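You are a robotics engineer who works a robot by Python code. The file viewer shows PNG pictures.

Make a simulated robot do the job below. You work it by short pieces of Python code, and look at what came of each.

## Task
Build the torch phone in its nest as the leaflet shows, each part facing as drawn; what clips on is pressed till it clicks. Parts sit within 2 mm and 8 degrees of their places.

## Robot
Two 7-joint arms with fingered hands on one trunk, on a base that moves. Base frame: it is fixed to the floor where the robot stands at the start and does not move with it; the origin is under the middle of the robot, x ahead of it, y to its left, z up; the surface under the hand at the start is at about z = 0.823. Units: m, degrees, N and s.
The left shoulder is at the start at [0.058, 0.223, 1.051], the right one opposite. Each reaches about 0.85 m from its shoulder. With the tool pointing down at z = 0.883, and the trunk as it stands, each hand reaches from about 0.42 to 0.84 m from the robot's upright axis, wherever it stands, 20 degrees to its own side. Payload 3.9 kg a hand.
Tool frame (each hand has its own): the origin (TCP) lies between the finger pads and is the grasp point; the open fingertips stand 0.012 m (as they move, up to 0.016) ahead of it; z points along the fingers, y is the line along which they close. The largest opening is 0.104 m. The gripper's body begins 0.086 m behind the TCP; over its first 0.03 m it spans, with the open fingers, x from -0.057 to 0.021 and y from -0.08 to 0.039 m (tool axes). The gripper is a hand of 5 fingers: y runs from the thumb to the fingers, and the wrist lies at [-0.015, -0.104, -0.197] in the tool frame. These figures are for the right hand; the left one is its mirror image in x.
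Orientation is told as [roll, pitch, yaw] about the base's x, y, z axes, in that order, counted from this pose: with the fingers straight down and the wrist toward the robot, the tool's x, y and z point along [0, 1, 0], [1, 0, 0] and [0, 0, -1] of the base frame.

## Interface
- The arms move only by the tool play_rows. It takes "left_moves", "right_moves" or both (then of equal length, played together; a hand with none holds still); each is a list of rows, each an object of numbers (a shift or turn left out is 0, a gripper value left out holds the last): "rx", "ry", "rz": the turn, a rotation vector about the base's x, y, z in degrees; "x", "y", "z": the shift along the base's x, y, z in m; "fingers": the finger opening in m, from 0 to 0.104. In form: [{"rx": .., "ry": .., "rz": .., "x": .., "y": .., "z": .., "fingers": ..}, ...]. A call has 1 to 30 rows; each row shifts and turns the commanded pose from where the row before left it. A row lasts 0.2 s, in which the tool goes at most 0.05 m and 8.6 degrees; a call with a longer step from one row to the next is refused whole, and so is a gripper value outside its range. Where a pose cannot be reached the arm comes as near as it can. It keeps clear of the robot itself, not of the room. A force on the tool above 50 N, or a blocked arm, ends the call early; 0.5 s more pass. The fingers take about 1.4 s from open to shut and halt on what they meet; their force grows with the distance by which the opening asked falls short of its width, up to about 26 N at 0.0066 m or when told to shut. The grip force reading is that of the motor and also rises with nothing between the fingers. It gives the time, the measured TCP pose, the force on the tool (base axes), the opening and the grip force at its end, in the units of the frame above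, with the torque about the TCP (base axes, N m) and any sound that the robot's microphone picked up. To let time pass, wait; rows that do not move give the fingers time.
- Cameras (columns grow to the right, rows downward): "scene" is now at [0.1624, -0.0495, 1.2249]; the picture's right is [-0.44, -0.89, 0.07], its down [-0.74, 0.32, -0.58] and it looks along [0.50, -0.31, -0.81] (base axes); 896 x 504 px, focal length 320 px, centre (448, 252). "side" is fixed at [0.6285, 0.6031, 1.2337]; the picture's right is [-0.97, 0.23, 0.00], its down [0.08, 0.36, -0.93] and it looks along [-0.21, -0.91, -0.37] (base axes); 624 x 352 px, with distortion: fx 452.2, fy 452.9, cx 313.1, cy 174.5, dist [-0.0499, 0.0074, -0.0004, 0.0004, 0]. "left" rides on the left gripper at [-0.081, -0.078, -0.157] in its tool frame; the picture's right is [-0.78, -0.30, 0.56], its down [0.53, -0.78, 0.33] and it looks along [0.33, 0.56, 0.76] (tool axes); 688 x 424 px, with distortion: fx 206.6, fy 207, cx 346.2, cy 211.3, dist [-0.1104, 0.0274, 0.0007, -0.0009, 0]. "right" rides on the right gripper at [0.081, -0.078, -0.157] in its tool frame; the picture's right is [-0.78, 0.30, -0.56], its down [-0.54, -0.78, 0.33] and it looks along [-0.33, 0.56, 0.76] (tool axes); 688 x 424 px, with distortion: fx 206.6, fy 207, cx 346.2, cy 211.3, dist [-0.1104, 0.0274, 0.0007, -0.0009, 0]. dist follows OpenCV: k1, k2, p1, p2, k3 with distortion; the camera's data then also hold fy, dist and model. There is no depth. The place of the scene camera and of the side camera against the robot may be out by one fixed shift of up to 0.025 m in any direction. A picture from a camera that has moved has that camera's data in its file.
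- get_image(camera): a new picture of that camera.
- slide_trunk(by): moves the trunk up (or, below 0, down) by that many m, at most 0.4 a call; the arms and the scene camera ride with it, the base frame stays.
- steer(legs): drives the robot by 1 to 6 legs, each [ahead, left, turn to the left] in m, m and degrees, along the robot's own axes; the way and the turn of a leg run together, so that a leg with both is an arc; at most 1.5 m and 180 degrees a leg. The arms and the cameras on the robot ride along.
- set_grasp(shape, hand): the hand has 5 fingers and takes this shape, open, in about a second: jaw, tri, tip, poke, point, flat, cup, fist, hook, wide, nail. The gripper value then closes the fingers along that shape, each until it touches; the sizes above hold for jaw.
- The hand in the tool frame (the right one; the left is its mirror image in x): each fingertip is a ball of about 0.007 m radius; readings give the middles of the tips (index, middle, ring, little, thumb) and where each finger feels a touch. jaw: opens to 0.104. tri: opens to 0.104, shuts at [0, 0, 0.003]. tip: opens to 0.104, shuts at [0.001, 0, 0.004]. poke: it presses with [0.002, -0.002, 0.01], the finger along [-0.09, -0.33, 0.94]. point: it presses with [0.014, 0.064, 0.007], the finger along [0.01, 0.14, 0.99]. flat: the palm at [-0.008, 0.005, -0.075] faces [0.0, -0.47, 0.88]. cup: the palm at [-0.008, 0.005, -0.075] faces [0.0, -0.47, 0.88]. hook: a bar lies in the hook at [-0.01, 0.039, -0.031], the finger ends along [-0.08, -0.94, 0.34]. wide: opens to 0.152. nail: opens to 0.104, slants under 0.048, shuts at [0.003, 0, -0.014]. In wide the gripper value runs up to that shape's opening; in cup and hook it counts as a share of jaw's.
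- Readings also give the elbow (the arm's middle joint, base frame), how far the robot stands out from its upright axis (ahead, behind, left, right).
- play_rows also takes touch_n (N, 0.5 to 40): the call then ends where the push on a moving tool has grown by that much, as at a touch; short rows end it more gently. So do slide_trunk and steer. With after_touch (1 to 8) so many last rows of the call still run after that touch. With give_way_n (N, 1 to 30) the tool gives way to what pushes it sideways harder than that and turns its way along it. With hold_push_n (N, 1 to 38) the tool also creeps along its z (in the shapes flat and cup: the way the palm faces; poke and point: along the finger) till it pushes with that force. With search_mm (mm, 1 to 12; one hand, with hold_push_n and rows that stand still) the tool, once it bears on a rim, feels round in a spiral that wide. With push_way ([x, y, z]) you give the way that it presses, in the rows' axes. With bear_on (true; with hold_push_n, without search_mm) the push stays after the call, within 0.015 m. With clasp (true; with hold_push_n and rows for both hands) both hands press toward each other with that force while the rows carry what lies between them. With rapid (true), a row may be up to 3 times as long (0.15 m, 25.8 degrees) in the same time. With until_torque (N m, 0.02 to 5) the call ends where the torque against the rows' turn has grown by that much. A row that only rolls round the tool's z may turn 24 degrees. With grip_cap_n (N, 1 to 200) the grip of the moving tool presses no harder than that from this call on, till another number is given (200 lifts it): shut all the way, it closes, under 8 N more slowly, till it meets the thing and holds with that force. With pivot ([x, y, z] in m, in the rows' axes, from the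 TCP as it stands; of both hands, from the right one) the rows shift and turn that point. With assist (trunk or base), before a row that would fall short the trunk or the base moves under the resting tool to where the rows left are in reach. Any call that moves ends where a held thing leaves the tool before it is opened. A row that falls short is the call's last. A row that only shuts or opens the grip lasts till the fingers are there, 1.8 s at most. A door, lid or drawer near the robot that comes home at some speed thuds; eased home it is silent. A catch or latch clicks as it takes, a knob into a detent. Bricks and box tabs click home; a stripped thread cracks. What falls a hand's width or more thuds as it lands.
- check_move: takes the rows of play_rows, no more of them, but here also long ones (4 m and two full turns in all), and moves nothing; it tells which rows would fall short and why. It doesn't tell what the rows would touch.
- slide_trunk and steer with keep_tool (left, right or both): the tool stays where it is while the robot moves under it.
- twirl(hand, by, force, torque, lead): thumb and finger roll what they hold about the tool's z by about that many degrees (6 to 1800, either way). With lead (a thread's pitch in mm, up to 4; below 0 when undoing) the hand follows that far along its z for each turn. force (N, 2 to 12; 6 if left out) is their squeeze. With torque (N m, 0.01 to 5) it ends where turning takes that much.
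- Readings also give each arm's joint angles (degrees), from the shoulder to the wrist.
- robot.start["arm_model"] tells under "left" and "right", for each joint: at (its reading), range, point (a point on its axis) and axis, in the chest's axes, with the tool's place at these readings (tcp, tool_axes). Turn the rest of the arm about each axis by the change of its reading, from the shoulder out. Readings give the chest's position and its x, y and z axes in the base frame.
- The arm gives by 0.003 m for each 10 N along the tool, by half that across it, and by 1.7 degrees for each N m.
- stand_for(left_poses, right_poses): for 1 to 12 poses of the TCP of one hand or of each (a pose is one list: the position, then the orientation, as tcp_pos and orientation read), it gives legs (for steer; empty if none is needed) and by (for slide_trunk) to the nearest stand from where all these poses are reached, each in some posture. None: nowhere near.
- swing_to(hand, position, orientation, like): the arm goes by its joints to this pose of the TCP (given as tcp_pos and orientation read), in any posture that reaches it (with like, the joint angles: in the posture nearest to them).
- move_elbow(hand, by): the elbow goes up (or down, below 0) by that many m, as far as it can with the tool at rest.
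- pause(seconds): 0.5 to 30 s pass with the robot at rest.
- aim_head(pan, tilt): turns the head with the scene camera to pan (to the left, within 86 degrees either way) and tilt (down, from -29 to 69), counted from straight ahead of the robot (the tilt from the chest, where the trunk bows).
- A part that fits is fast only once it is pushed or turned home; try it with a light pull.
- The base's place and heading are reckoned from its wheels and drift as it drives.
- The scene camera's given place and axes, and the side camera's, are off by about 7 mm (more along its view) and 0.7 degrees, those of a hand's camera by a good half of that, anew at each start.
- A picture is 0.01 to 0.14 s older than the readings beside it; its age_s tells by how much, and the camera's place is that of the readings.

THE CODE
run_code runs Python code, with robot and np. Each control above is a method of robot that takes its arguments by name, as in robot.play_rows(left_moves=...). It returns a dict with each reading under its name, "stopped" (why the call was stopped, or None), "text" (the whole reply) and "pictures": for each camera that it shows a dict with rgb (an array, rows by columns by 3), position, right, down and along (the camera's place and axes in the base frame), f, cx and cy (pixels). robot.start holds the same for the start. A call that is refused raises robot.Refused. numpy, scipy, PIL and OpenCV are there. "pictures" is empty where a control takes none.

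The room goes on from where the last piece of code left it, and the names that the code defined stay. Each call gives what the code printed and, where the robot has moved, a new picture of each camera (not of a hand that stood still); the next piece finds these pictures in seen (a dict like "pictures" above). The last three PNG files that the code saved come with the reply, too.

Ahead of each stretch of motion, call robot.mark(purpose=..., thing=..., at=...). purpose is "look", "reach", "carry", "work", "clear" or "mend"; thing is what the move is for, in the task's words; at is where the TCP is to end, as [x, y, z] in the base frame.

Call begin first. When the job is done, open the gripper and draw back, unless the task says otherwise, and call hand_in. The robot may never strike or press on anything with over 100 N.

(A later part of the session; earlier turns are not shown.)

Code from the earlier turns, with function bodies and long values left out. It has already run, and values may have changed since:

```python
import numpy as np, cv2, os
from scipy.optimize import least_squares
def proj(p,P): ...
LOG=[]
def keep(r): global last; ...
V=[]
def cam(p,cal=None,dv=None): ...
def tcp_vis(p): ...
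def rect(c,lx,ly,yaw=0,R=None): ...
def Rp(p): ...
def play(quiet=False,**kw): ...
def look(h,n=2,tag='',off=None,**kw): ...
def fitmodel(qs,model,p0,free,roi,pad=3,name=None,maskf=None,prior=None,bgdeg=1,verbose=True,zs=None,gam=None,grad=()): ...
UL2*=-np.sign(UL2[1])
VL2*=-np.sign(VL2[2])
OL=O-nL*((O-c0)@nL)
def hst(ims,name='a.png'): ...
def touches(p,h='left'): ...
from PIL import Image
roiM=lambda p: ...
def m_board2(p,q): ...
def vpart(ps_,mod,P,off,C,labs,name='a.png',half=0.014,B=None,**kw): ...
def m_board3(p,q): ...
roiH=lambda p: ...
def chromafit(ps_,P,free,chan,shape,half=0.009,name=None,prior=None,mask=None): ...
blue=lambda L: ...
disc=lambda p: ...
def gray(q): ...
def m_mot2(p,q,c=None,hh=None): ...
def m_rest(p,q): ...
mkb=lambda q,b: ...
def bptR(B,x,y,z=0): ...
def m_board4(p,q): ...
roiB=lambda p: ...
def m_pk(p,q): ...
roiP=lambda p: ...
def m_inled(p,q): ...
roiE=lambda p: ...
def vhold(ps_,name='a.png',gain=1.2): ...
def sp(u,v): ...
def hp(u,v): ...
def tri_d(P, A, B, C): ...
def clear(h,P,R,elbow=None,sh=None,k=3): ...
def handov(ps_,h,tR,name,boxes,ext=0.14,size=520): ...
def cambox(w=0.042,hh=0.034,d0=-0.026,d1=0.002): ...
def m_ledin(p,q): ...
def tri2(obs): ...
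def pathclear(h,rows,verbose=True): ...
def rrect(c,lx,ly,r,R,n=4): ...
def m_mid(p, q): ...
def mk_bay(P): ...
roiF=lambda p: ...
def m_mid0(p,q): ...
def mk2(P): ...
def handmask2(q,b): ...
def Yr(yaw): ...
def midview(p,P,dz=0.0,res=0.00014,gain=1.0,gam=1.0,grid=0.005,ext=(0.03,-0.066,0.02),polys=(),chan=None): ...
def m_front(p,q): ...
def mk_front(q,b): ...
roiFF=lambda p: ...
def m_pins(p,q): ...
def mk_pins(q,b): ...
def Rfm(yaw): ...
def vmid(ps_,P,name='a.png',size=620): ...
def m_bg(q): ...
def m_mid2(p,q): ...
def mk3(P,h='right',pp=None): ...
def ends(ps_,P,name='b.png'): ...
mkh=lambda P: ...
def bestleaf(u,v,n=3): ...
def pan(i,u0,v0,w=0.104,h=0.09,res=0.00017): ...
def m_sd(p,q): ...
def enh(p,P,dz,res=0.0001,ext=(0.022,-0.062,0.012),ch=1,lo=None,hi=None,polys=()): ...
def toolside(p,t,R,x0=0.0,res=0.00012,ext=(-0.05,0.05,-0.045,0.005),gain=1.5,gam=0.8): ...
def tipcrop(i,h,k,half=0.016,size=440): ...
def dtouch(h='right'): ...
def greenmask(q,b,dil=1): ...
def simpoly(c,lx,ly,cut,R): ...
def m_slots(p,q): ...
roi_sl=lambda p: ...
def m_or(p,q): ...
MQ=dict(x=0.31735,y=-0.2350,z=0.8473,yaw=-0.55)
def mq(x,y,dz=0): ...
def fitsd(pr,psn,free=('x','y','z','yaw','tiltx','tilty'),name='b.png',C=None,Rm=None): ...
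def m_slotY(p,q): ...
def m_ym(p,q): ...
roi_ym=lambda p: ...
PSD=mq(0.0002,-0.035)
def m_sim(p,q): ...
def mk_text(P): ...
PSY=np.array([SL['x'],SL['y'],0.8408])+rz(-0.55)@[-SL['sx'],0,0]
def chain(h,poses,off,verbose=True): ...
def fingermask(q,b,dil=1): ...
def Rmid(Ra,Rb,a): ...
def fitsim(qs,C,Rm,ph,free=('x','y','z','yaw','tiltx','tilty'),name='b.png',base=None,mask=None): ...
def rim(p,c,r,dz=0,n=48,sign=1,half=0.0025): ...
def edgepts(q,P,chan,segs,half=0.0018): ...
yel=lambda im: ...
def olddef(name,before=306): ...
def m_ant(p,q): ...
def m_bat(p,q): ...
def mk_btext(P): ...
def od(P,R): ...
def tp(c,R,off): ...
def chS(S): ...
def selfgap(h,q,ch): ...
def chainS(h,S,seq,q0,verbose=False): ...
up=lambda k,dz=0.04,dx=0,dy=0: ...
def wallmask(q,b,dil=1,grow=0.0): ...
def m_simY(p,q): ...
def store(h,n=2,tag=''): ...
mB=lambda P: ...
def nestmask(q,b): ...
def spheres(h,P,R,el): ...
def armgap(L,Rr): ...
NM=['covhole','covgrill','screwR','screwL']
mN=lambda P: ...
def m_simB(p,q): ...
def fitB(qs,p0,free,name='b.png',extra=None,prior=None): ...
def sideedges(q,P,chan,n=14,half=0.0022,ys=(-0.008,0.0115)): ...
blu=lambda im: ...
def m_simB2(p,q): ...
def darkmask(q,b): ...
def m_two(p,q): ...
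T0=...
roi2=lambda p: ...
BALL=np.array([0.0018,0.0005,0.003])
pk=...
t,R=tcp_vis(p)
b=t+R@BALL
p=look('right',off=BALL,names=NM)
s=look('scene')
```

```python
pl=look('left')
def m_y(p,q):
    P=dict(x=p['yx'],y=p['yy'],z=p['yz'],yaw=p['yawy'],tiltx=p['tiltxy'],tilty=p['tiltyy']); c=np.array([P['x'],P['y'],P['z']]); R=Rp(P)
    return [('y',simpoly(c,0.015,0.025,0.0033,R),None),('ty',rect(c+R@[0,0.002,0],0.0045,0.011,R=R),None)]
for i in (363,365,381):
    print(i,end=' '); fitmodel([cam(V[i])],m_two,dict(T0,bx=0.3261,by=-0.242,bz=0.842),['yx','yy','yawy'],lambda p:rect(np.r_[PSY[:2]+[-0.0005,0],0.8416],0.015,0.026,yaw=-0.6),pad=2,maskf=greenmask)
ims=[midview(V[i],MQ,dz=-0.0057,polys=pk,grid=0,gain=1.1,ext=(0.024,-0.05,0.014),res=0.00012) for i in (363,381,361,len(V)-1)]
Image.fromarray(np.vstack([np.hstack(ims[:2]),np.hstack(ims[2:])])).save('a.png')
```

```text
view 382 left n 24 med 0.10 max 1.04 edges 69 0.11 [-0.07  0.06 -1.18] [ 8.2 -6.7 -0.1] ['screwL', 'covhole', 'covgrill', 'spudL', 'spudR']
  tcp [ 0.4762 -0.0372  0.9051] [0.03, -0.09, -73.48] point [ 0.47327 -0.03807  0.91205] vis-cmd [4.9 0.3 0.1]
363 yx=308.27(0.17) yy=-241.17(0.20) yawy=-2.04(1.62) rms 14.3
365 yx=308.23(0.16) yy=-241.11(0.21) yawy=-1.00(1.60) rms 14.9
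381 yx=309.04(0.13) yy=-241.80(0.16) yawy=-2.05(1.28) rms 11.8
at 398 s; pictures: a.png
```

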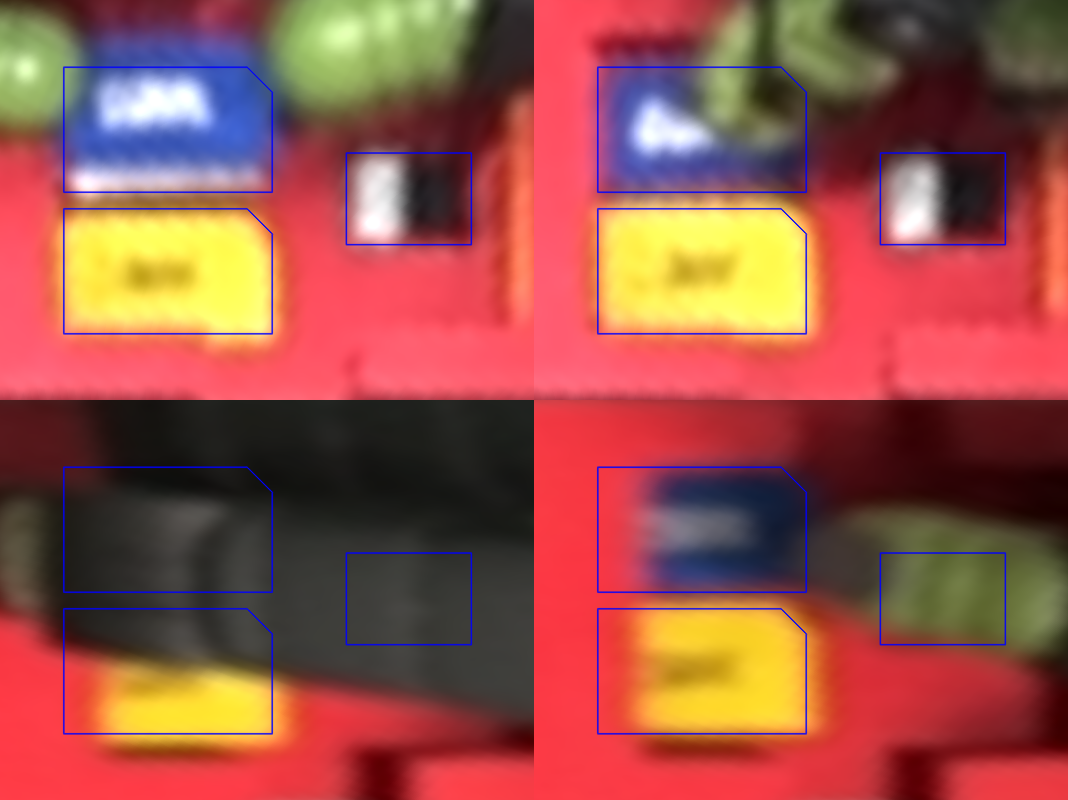

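```python
import linecache
# find previous code that used T0
ks=[k for k in linecache.cache if not k.startswith('/')]
mk2=lambda q,b:fingermask(q,b)|wallmask(q,b,0)|darkmask(q,b)
T2=fitmodel([cam(V[380]),cam(V[382]),cam(V[381])],m_two,dict(T0,yx=0.3088,yy=-0.2415,tiltyy=0,bx=0.3261,by=-0.242,bz=0.842),['bx','by','bz','yawb','tiltxb','tiltyb','yx','yy','yz','yawy','tiltxy','tiltyy'],roi2,pad=2,bgdeg=2,grad=('b','y'),maskf=mk2,name='a.png',prior=dict(tiltxb=(0,2),tiltyb=(0,3),tiltxy=(0,2),tiltyy=(0,3)))
for i in (380,382,381):
    print(i,end=' ');fitmodel([cam(V[i])],m_two,dict(T2,yz=0.8416,tiltxy=0,tiltyy=0),['yx','yy','yawy','bx','by'],roi2,pad=2,bgdeg=2,grad=('b','y'),maskf=mk2)
```

```text
bx=326.03(0.11) by=-241.25(0.19) bz=841.65(0.13) yawb=2.23(0.97) tiltxb=0.84(0.74) tiltyb=-3.58(1.34) yx=308.93(0.07) yy=-241.85(0.13) yz=841.43(0.08) yawy=-0.04(0.52) tiltxy=0.50(0.39) tiltyy=-1.58(0.84) rms 11.2
380 yx=308.80(0.12) yy=-242.07(0.16) yawy=-0.80(0.87) bx=326.09(0.16) by=-241.38(0.25) rms 13.6
382 yx=309.02(0.08) yy=-241.78(0.22) yawy=0.38(0.72) bx=326.04(0.11) by=-241.93(0.33) rms 6.9
381 yx=308.87(0.15) yy=-241.69(0.18) yawy=0.19(1.11) bx=325.95(0.15) by=-240.89(0.28) rms 10.3
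at 398 s; pictures: a.png
```

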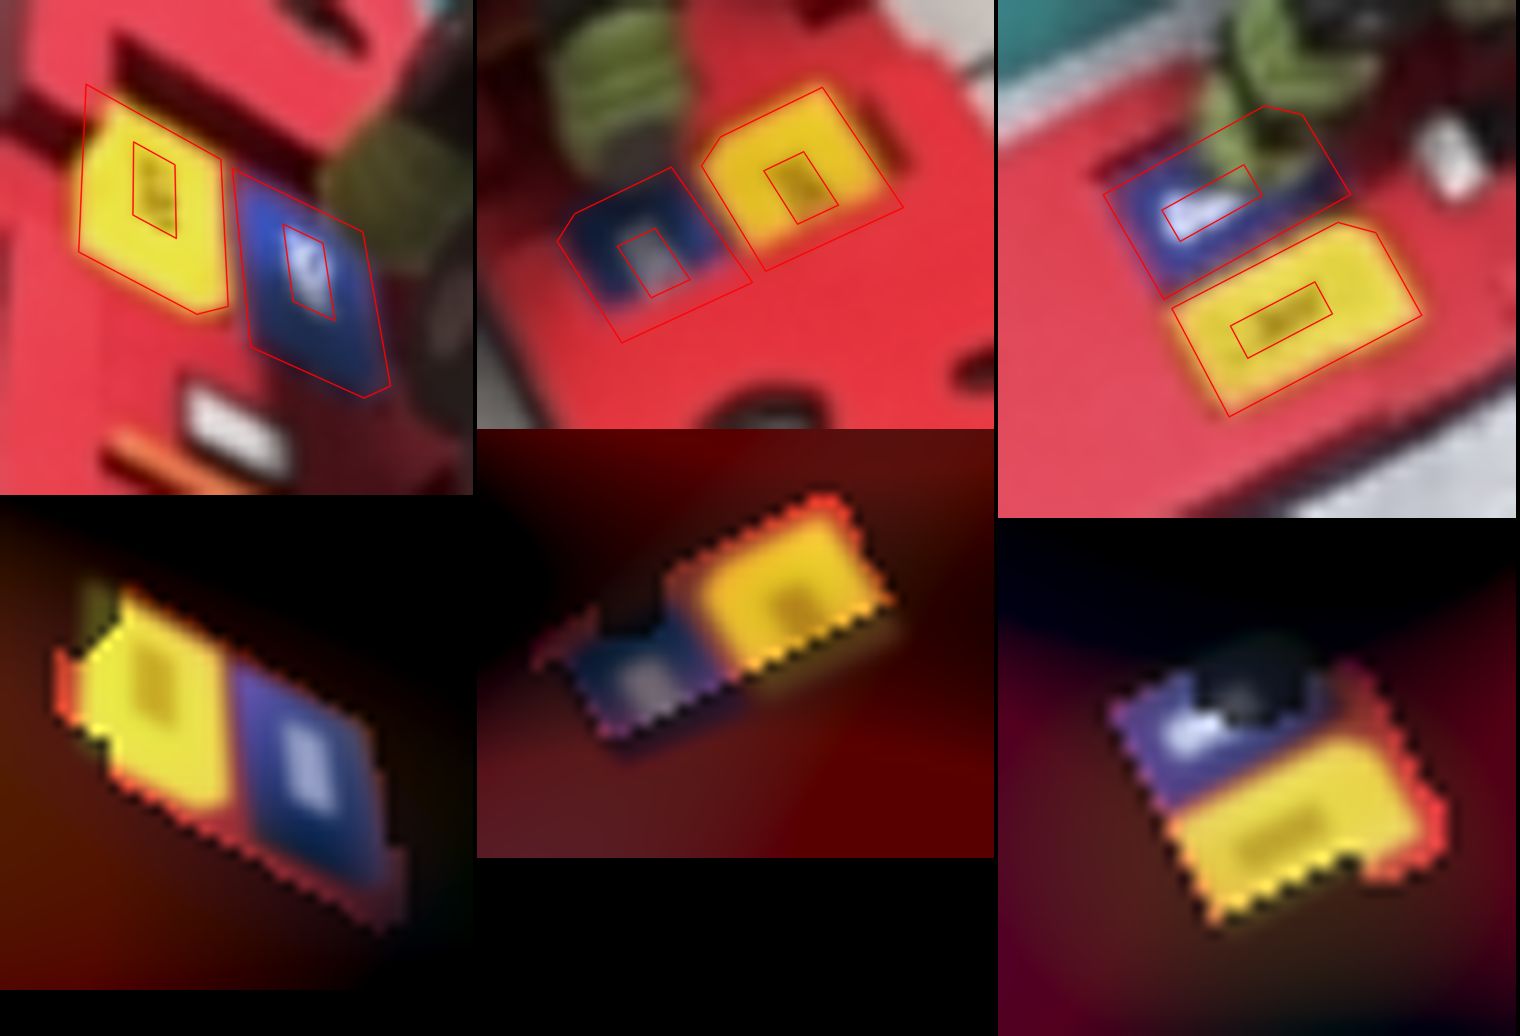

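```python
robot.mark(purpose='work',thing='blue SIM',at=[0.3268,-0.2452,0.848])
p=V[380]; t,R=tcp_vis(p); print(t)
r=play(right_moves=[dict(z=-0.0075,x=0.0005,y=0.0003),dict(z=-0.002),dict(z=-0.001),dict(z=-0.001),dict(z=-0.001)],touch_n=1.5)
p=look('right',off=BALL,names=NM); print(touches(p,'right'))
```

```text
[ 0.32681567 -0.24522101  0.85869855]
t=399.3 stopped=stopped in row 5 (right hand): the force on the tool changed by as much as was asked; the commanded pose now lies on the row's line, as far along as the tool got
 right pos [0.3236, -0.238, 0.8486] ori [0.2, -37.9, 90.9] F [-0.4, -0.3, 0.2] meanF None gap 0.0 grip 0.1
   tips [0.0022, 0.0012, 0.003] [0.0057, -0.0031, -0.041] touch [[0.0026, -0.0031, 0.0077], None, None, None, None]
 stopped in row 5 (right hand): the force on the tool changed by as much as was asked; the commanded pose now lies on the row's line, as far along as the tool got
view 383 right n 0 med 0.00 max 0.00 edges 45 0.07 [ 0.1   0.01 -1.16] [-0.2 -4.4  1. ] []
  tcp [ 0.3275 -0.245   0.8487] [0.17, -38.03, 89.77] point [ 0.32569 -0.24279  0.84664] vis-cmd [0. 0. 0.]
[[324.9, -242.7, 840.7], None, None, None, None]
at 399 s; pictures: scene, right, side
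```

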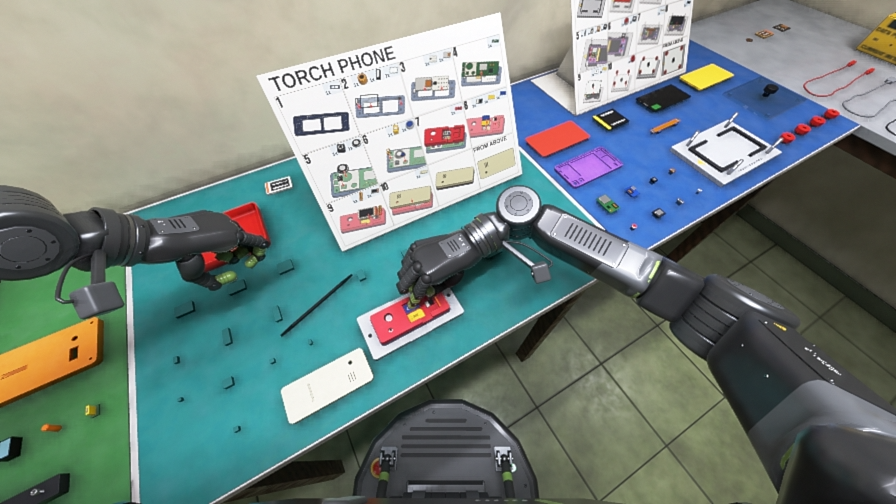

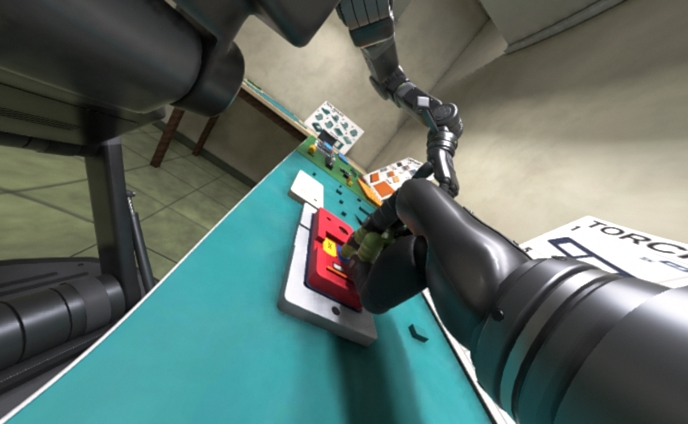

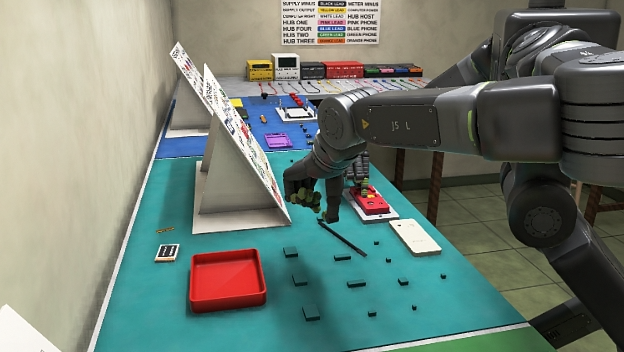

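```python
r=play(right_moves=[dict(x=-0.0006,y=0.0002)]*3+[dict()],hold_push_n=2,push_way=[0,0,-1])
p=look('right',off=BALL,names=NM); print(touches(p,'right'))
r=play(right_moves=[dict()]*4,hold_push_n=6,push_way=[0,0,-1])
p=look('right',off=BALL,names=NM); print(touches(p,'right'))
t,R=tcp_vis(p)
tips=np.array(last['right_fingertips']); print(np.round((t+tips@R.T),4))
```

```text
t=400.2 stopped=None
 right pos [0.322, -0.2374, 0.8493] ori [0.2, -38.0, 91.0] F [1.0, -0.9, 2.3] meanF None gap 0.0 grip 0.0
   tips [0.0021, -0.0002, 0.0027] [0.0057, -0.0031, -0.041] touch [[0.0021, -0.0047, 0.0075], None, None, None, None]
view 384 right n 0 med 0.00 max 0.00 edges 46 0.06 [ 0.07  0.02 -1.25] [-0.9 -3.6  0.2] []
  tcp [ 0.3261 -0.2435  0.8483] [0.14, -38.14, 89.85] point [ 0.32427 -0.24122  0.84623] vis-cmd [0. 0. 0.]
[[324.0, -242.5, 839.5], None, None, None, None]
t=401.3 stopped=None
 right pos [0.3225, -0.2385, 0.8469] ori [0.2, -38.0, 91.0] F [0.0, -0.8, 5.4] meanF [0.43, 0.08, 4.87] gap 0.0 grip 0.2
   tips [0.002, 0.0007, 0.0034] [0.0057, -0.0031, -0.041] touch [[0.0024, -0.0022, 0.0067], None, None, None, None]
view 385 right n 0 med 0.00 max 0.00 edges 45 0.06 [ 0.03  0.   -1.19] [-0.7 -3.6 -0.1] []
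  tcp [ 0.3258 -0.2443  0.8474] [0.16, -38.19, 89.79] point [ 0.32395 -0.24201  0.84531] vis-cmd [0. 0. 0.]
[[323.3, -241.8, 840.7], None, None, None, None]
[[ 0.3238 -0.2416  0.8451]
 [ 0.3344 -0.2765  0.8814]
 [ 0.3511 -0.2841  0.8862]
 [ 0.3641 -0.2901  0.8896]
 [ 0.3201 -0.272   0.8777]]
at 401 s; pictures: scene, side
```

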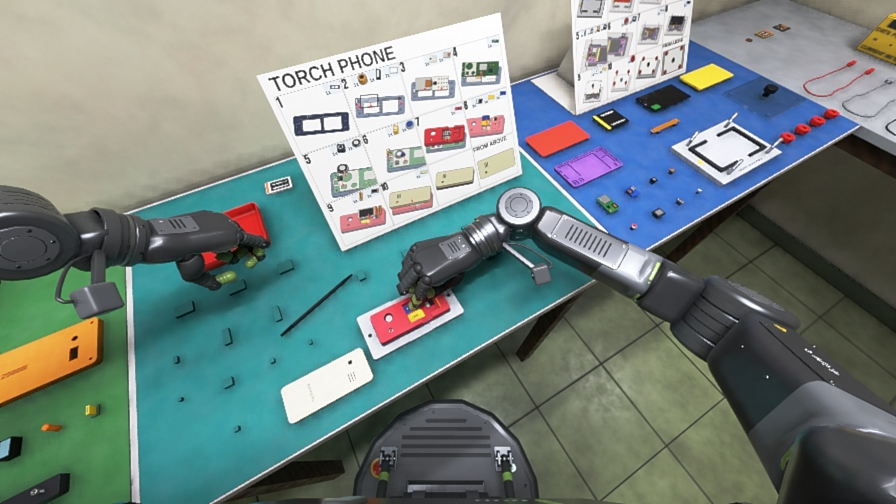

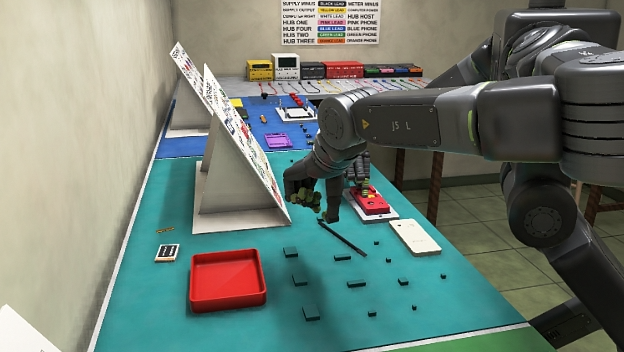

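```python
import glob,os
print(sorted([(round(os.path.getmtime(f)),f) for f in glob.glob('*.png')])[:60])
```

```text
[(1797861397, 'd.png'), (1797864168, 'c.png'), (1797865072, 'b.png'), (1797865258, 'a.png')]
at 401 s; pictures: none, as the robot has not moved
```

```python
print(OL,UL2,VL2)
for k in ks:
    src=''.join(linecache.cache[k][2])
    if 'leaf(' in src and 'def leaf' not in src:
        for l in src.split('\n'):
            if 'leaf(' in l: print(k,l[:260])
```

```text
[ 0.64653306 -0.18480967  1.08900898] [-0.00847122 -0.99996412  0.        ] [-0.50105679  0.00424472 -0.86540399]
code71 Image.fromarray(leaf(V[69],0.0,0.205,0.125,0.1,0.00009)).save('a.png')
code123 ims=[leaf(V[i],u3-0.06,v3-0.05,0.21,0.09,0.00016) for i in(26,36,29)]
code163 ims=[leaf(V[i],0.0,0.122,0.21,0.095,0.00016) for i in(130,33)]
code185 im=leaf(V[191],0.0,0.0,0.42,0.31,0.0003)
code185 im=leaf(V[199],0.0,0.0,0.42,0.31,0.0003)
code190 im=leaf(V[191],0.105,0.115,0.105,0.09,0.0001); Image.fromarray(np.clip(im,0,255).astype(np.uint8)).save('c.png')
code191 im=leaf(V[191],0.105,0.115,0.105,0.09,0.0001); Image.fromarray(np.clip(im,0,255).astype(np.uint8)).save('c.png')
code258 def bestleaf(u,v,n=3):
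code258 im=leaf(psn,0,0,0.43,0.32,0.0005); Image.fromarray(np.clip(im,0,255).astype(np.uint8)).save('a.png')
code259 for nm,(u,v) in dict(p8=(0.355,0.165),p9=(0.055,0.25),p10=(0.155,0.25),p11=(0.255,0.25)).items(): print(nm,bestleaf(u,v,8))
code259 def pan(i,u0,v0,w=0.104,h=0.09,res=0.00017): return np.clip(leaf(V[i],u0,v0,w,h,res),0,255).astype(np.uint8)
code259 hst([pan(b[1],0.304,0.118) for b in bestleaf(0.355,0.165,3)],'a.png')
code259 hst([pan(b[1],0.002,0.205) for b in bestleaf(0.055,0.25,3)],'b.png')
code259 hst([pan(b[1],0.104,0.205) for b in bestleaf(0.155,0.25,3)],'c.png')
at 401 s; pictures: none, as the robot has not moved
```

```python
P=dict(p5=(0.002,0.118),p7=(0.204,0.118),p8=(0.304,0.118),p9=(0.002,0.205),p10=(0.104,0.205),p11=(0.204,0.205),p12=(0.304,0.205))
for nm,(u,v) in P.items(): print(nm,bestleaf(u+0.052,v+0.045,6))
def bp(nm,k=0):
    u,v=P[nm]; return pan(bestleaf(u+0.052,v+0.045,8)[k][1],u,v,w=0.108,h=0.095)
hst([bp('p5'),bp('p7'),bp('p8')],'a.png'); hst([bp('p9'),bp('p9',1),bp('p10')],'b.png'); hst([bp('p10',1),bp('p11'),bp('p12')],'c.png')
```

```text
p5 [(2.48, 186, 'right'), (2.46, 188, 'right'), (2.04, 183, 'right'), (1.87, 191, 'right'), (0.8, 138, 'left'), (0.79, 65, 'left')]
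p7 [(0.94, 38, 'right'), (0.93, 37, 'right'), (0.86, 167, 'right'), (0.86, 36, 'right'), (0.69, 163, 'right'), (0.52, 256, 'right')]
p8 [(0.96, 266, 'right'), (0.71, 161, 'right'), (0.69, 157, 'right'), (0.63, 168, 'right'), (0.63, 108, 'right'), (0.62, 156, 'right')]
p9 [(1.13, 188, 'right'), (1.13, 186, 'right'), (0.98, 183, 'right'), (0.91, 191, 'right'), (0.52, 333, 'right'), (0.52, 331, 'right')]
p10 [(1.5, 366, 'right'), (0.88, 167, 'right'), (0.84, 138, 'left'), (0.81, 152, 'left'), (0.8, 142, 'left'), (0.8, 140, 'left')]
p11 [(1.2, 350, 'right'), (1.2, 343, 'right'), (0.84, 86, 'left'), (0.76, 154, 'left'), (0.75, 161, 'right'), (0.73, 157, 'right')]
p12 [(2.05, 49, 'right'), (2.05, 48, 'right'), (1.91, 46, 'right'), (1.63, 50, 'right'), (1.27, 19, 'right'), (0.8, 10, 'right')]
at 401 s; pictures: a.png, b.png, c.png
```

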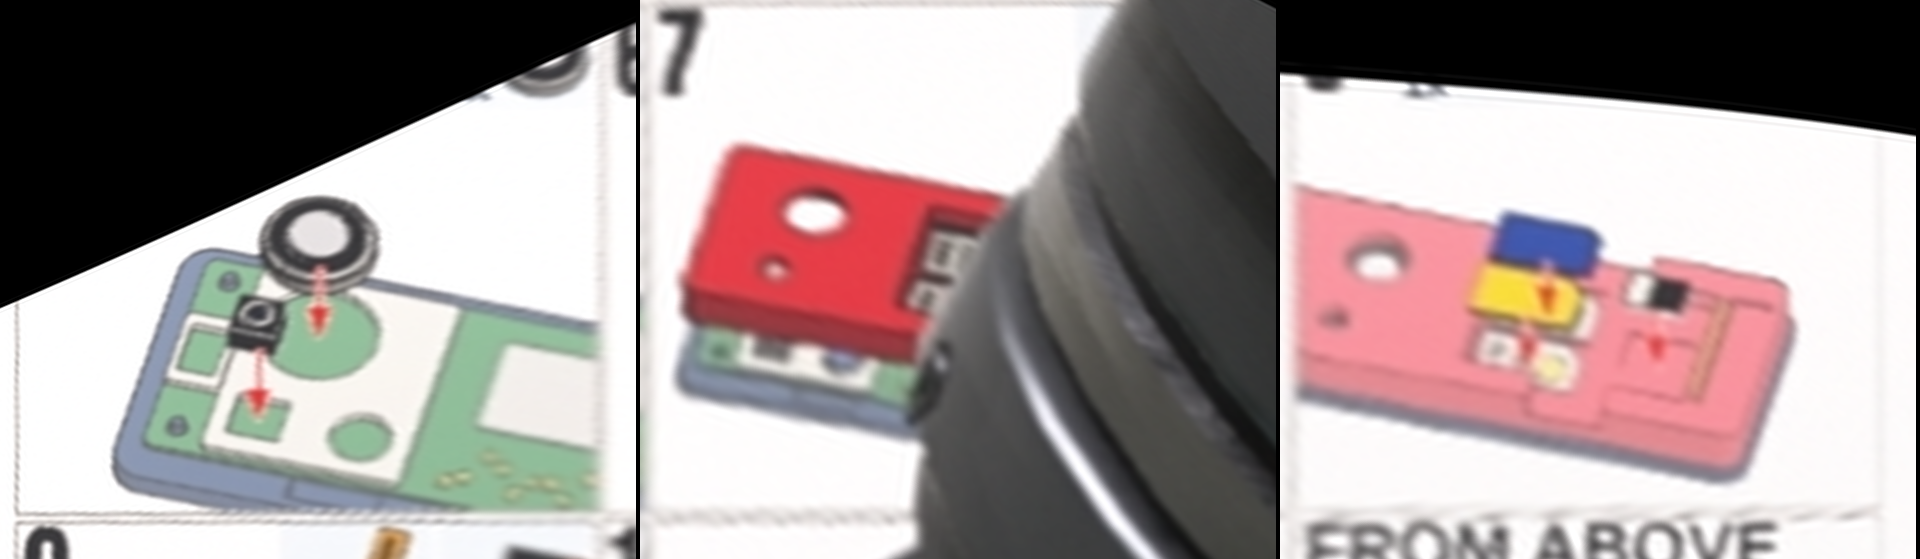

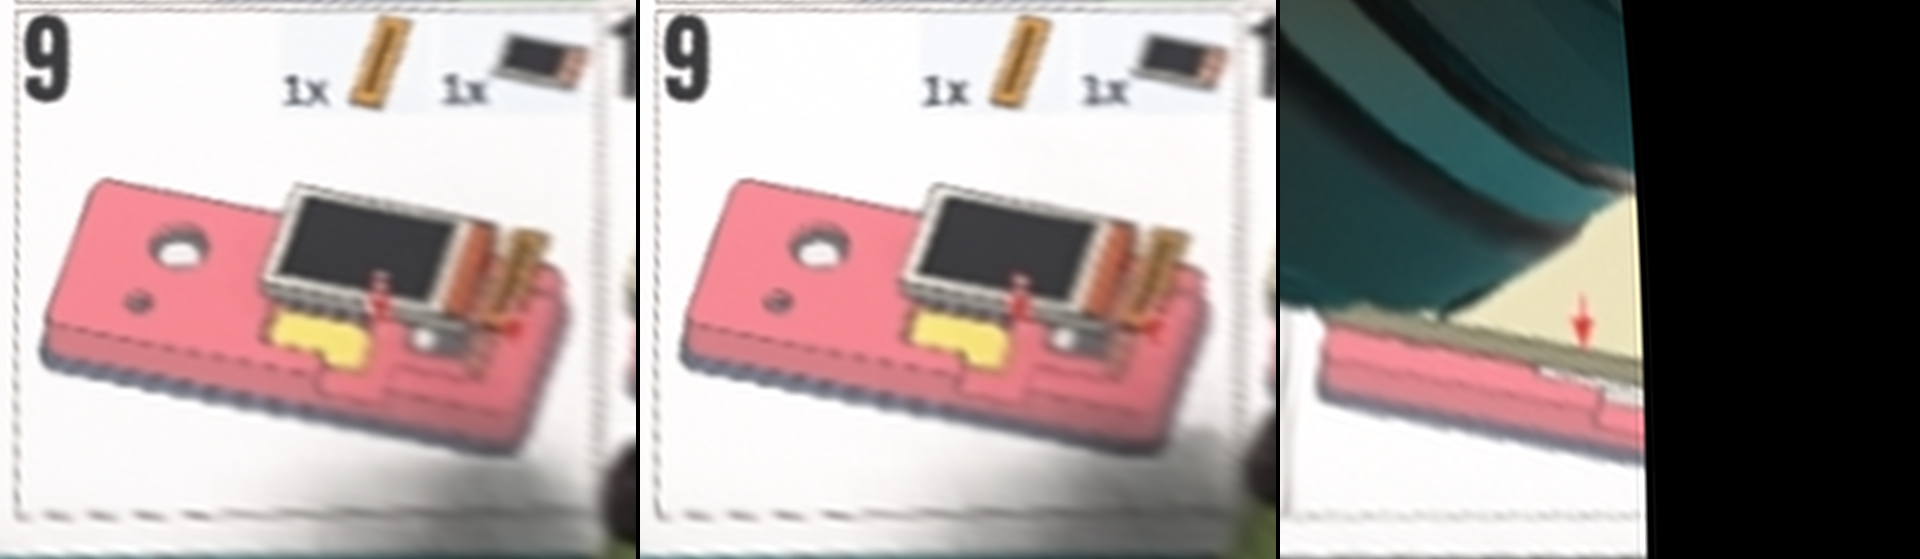

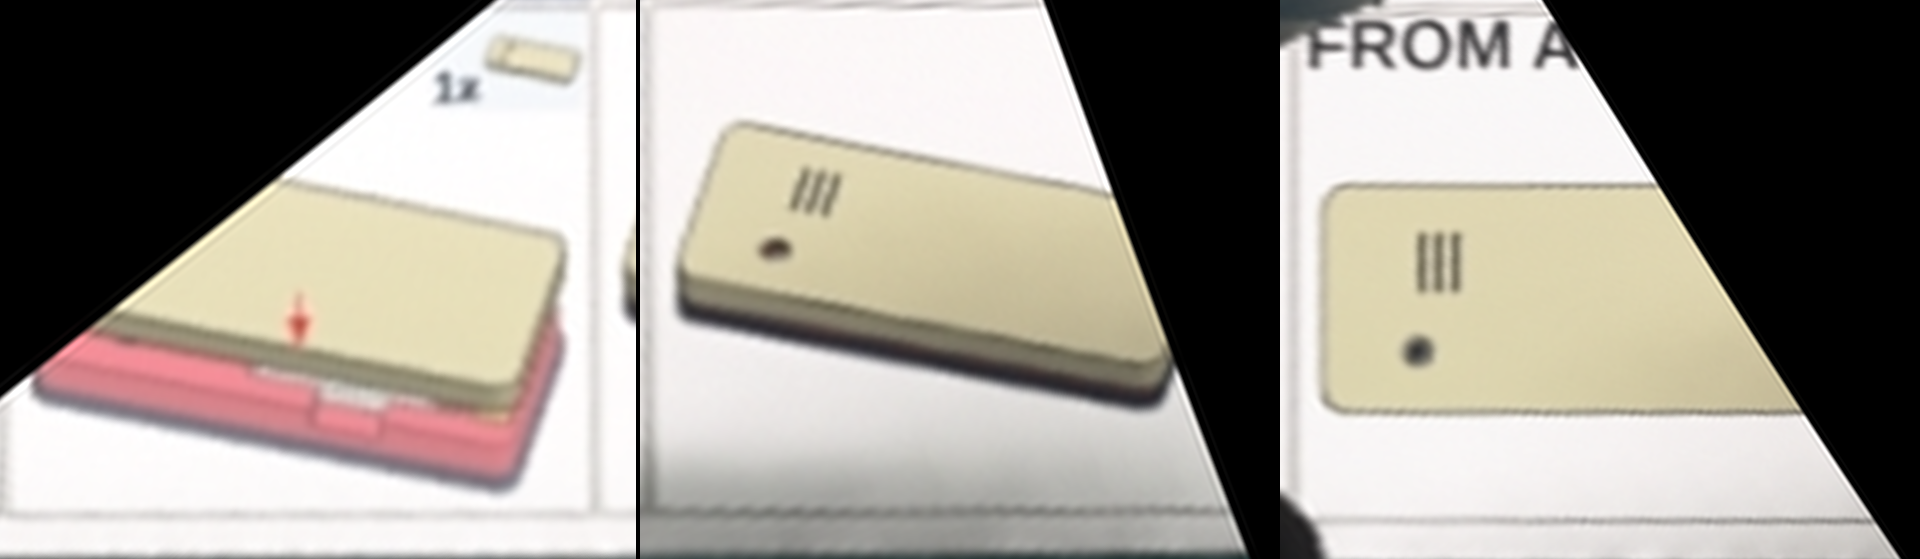

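```python
for i,l in enumerate(LOG):
    tx=l.get('text','')
    if 'sound' in tx.lower() or 'snap' in tx or 'click' in tx:
        print(i,l['time_s'],[x for x in tx.split('\n') if 'sound' in x.lower() or 'snap' in x or 'click' in x],l.get('left_force'),l.get('right_force'))
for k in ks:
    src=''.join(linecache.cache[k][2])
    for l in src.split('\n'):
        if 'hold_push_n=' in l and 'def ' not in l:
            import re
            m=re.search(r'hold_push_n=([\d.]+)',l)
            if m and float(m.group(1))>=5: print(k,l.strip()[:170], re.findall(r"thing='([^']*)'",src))
```

```text
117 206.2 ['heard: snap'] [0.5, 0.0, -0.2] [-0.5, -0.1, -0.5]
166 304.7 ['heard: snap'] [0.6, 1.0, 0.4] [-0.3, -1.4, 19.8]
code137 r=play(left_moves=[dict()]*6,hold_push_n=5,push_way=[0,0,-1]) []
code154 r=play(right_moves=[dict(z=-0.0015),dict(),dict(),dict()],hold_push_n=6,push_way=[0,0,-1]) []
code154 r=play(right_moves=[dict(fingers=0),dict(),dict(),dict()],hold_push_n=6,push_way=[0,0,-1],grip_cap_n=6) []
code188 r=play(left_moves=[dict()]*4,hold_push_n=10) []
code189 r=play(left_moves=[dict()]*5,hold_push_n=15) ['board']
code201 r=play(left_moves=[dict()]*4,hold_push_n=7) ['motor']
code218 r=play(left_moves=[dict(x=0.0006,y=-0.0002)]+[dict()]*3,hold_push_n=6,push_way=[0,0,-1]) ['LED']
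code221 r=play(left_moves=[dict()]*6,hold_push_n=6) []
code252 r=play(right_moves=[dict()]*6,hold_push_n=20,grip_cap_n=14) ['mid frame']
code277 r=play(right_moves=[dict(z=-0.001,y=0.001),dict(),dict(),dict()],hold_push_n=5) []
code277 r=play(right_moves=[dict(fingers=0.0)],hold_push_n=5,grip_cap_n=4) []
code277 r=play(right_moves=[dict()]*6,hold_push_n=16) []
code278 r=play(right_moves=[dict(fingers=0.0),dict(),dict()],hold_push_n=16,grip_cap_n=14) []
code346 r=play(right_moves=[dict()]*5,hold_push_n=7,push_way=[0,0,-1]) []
at 401 s; pictures: none, as the robot has not moved
```

```python
robot.mark(purpose='work',thing='SD card',at=[0.319,-0.2715,0.848])
p=V[-1]; t,R=tcp_vis(p); b=t+R@BALL
tgt=np.array([PSD[0]+0.0005,PSD[1]+0.001]); d=tgt-b[:2]; print(d)
r=play(right_moves=[dict(z=0.009),dict(z=0.004,x=float(d[0]*0.7),y=float(d[1]*0.7)),dict(z=-0.003,x=float(d[0]*0.3),y=float(d[1]*0.3)),dict()])
p=look('right',off=BALL,names=NM); s=look('scene'); pl=look('left')
T3=fitmodel([cam(p),cam(pl),cam(s)],m_two,dict(T2,tiltxb=0,tiltyb=0,yawb=0),['bx','by','bz','yawb','tiltxb','tiltyb','yx','yy','yz','yawy','tiltxy','tiltyy'],roi2,pad=2,bgdeg=2,grad=('b','y'),maskf=mk2,name='a.png',prior=dict(tiltxb=(0,2),tiltyb=(0,3),tiltxy=(0,2),tiltyy=(0,3)))
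```

```text
[-0.00623616 -0.02698975]
t=402.5 stopped=None
 right pos [0.316, -0.2641, 0.8561] ori [0.2, -37.8, 90.8] F [-0.2, -0.5, 0.4] meanF None gap 0.0 grip 0.0
   tips [0.002, 0.0007, 0.0034] [0.0057, -0.0031, -0.041] touch None
view 386 right n 0 med 0.00 max 0.00 edges 43 0.06 [ 0.04 -0.01 -1.22] [-1.1 -3.6  0.4] []
  tcp [ 0.3178 -0.2706  0.8561] [0.22, -38.0, 89.78] point [ 0.31602 -0.26835  0.85405] vis-cmd [-1.7  0.7 -1.3]
view 387 scene n 32 med 0.09 max 0.47 edges 70 0.10 [-0.04 -0.01 -1.3 ] [ 8.8  2.1 -0.3] ['screwL', 'covhole', 'covgrill', 'spudL', 'spudR']
view 388 left n 24 med 0.10 max 1.02 edges 74 0.12 [-0.06  0.03 -1.19] [ 7.9 -7.  -0. ] ['screwL', 'covhole', 'covgrill', 'spudL', 'spudR']
  tcp [ 0.4762 -0.0371  0.905 ] [0.03, -0.12, -73.48] point [ 0.47332 -0.03798  0.91199] vis-cmd [ 4.9  0.4 -0. ]
bx=325.07(0.05) by=-241.75(0.11) bz=841.70(0.10) yawb=-1.86(0.67) tiltxb=2.10(0.72) tiltyb=-2.77(1.46) yx=308.48(0.07) yy=-241.42(0.12) yz=841.58(0.09) yawy=-0.04(0.61) tiltxy=0.85(0.52) tiltyy=-0.79(1.03) rms 9.6
at 402 s; pictures: scene, right, side, a.png
```

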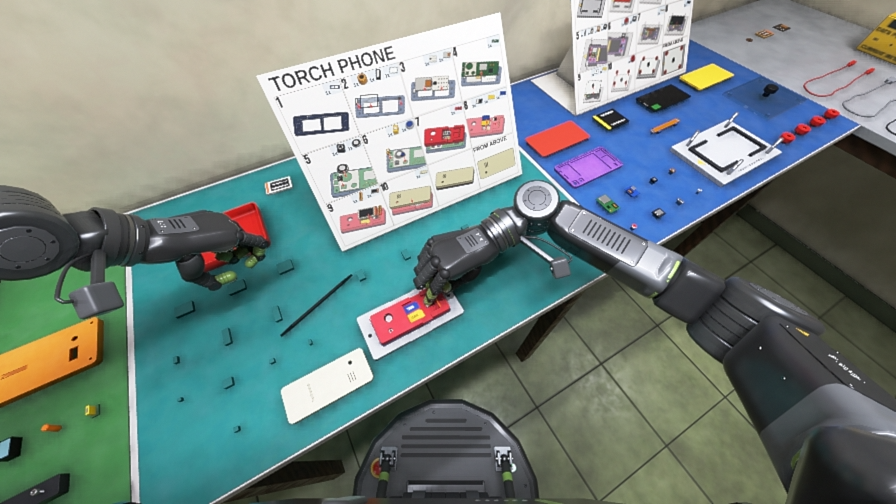

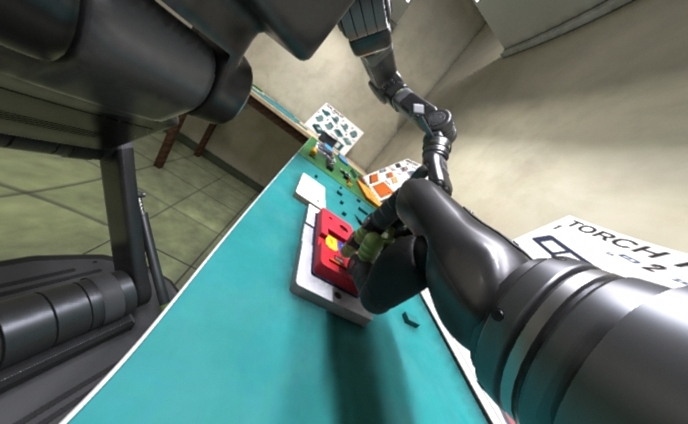

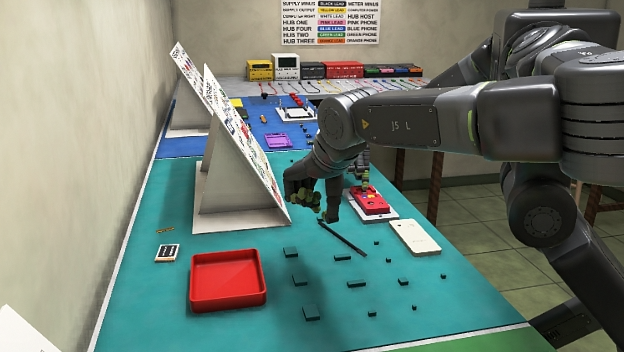

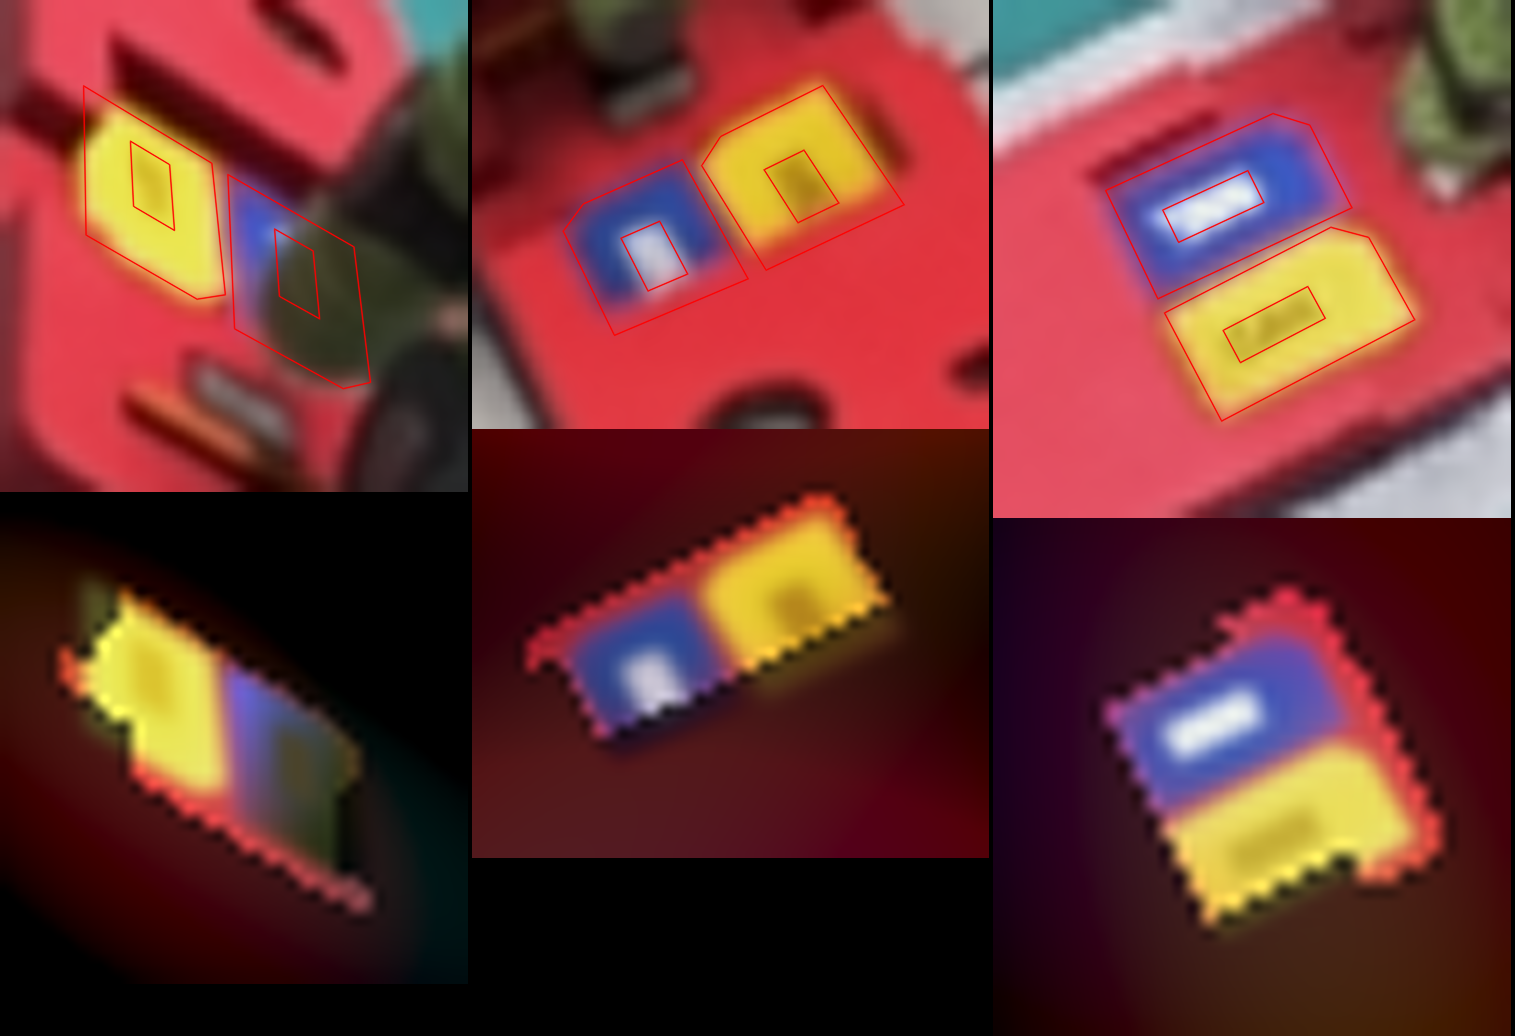

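```python
def orth_(p,c,w,h,z,res=0.0002):
    xs=c[0]+np.arange(-w/2,w/2,res); ys=c[1]+np.arange(-h/2,h/2,res); X,Yy=np.meshgrid(xs,ys,indexing='ij')
    q=cam(p); uv=proj(q,np.stack([X,Yy,np.full_like(X,z)],-1).reshape(-1,3)).reshape(X.shape+(2,)).astype(np.float32)
    return cv2.remap(q['rgbf'].astype(np.float32),uv[...,0],uv[...,1],cv2.INTER_CUBIC)
def dshift(p0,p1,c,w,h,z):
    A=orth_(p0,c,w,h,z).reshape(-1,3)
    def f(x):
        B=orth_(p1,np.array(c[:2])+x*1e-3,w,h,z).reshape(-1,3)
        n=min(len(A),len(B)); r=[]
        for ch in range(3):
            M=np.c_[B[:n,ch],np.ones(n)]; co=np.linalg.lstsq(M,A[:n,ch],rcond=None)[0]; r.append(M@co-A[:n,ch])
        return np.concatenate(r)
    jac=lambda x:np.stack([(f(x+e*0.2)-f(x-e*0.2))/0.4 for e in np.eye(2)],1)
    return np.round(least_squares(f,np.zeros(2),jac,loss='soft_l1',f_scale=5).x,2)
cH=mq(0,0.038)
for a,bs in((363,(365,367,372,375,378,381,387)),(361,(368,373,382,388))):
    for b in bs:
        print(a,b,'holes',dshift(V[a],V[b],cH,0.040,0.034,0.8473),'nest end',dshift(V[a],V[b],mq(0,0.078),0.088,0.02,0.8337),'yellow',dshift(V[a],V[b],mq(-0.0095,-0.006),0.02,0.028,0.8416))
```

```text
363 365 holes [-0.08 -0.22] nest end [0.02 0.02] yellow [-0.03  0.04]
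363 367 holes [ 1.27 -0.58] nest end [-0.02 -0.01] yellow [-0.27  0.47]
363 372 holes [ 1.28 -0.54] nest end [0.03 0.03] yellow [0.04 0.64]
363 375 holes [ 1.11 -0.27] nest end [0.04 0.03] yellow [-0.08  1.12]
363 378 holes [ 1.32 -0.29] nest end [0.04 0.05] yellow [0.04 0.68]
363 381 holes [ 1.4  -0.49] nest end [-0.03  0.02] yellow [ 0.76 -0.69]
363 387 holes [ 0.63 -0.28] nest end [0.01 0.02] yellow [ 0.3  -0.44]
361 368 holes [-0.55  0.33] nest end [0.04 0.02] yellow [ 0.24 -0.38]
361 373 holes [-0.51  0.13] nest end [ 0.05 -0.  ] yellow [-0.31  0.61]
361 382 holes [-0.58  0.41] nest end [0.04 0.02] yellow [ 8.45 -1.02]
361 388 holes [-1.05  0.35] nest end [0.08 0.01] yellow [ 7.38 -0.64]
at 402 s; pictures: none, as the robot has not moved
```

```python
r=play(right_moves=[dict(z=-0.004,x=0.0012,y=-0.0008),dict(z=-0.002),dict(z=-0.001),dict(z=-0.001),dict(z=-0.001)],touch_n=1.5)
p=look('right',off=BALL,names=NM); print(touches(p,'right'))
T=touches(p,'right')
if T and T[0] and T[0][2]<843 and abs(T[0][0]-316.8)<4 and abs(T[0][1]+270)<6:
    r=play(right_moves=[dict()]*5,hold_push_n=6,push_way=[0,0,-1]); p=look('right',off=BALL,names=NM); print(touches(p,'right'))
```

```text
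t=404.0 stopped=stopped in row 5 (right hand): the force on the tool changed by as much as was asked; the commanded pose now lies on the row's line, as far along as the tool got
 right pos [0.3166, -0.2659, 0.8487] ori [0.2, -37.8, 90.8] F [-0.4, 0.1, 0.4] meanF None gap 0.0 grip 0.0
   tips [0.0018, -0.0003, 0.0036] [0.0057, -0.0031, -0.041] touch [[0.0013, -0.0033, 0.0083], None, None, None, None]
 stopped in row 5 (right hand): the force on the tool changed by as much as was asked; the commanded pose now lies on the row's line, as far along as the tool got
view 389 right n 0 med 0.00 max 0.00 edges 40 0.08 [ 0.06 -0.04 -1.12] [-1.8 -4.3  0.4] []
  tcp [ 0.3195 -0.2719  0.849 ] [0.13, -38.01, 89.85] point [ 0.31766 -0.26961  0.84692] vis-cmd [0. 0. 0.]
[[318.1, -269.3, 840.4], None, None, None, None]
t=405.2 stopped=None
 right pos [0.3165, -0.266, 0.8475] ori [0.2, -38.0, 91.0] F [0.4, -1.4, 5.5] meanF [-0.36, -0.66, 3.79] gap 0.0 grip 0.1
   tips [0.0018, 0.0026, 0.003] [0.0057, -0.0031, -0.041] touch [[0.0011, -0.0014, 0.0069], None, None, None, None]
view 390 right n 0 med 0.00 max 0.00 edges 41 0.08 [ 0.07 -0.05 -1.18] [-1.8 -4.9 -0.3] []
  tcp [ 0.3195 -0.2725  0.8473] [0.16, -38.14, 89.88] point [ 0.3177  -0.27026  0.84529] vis-cmd [0. 0. 0.]
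[[318.4, -269.3, 841.1], None, None, None, None]
at 405 s; pictures: scene, right, side
```

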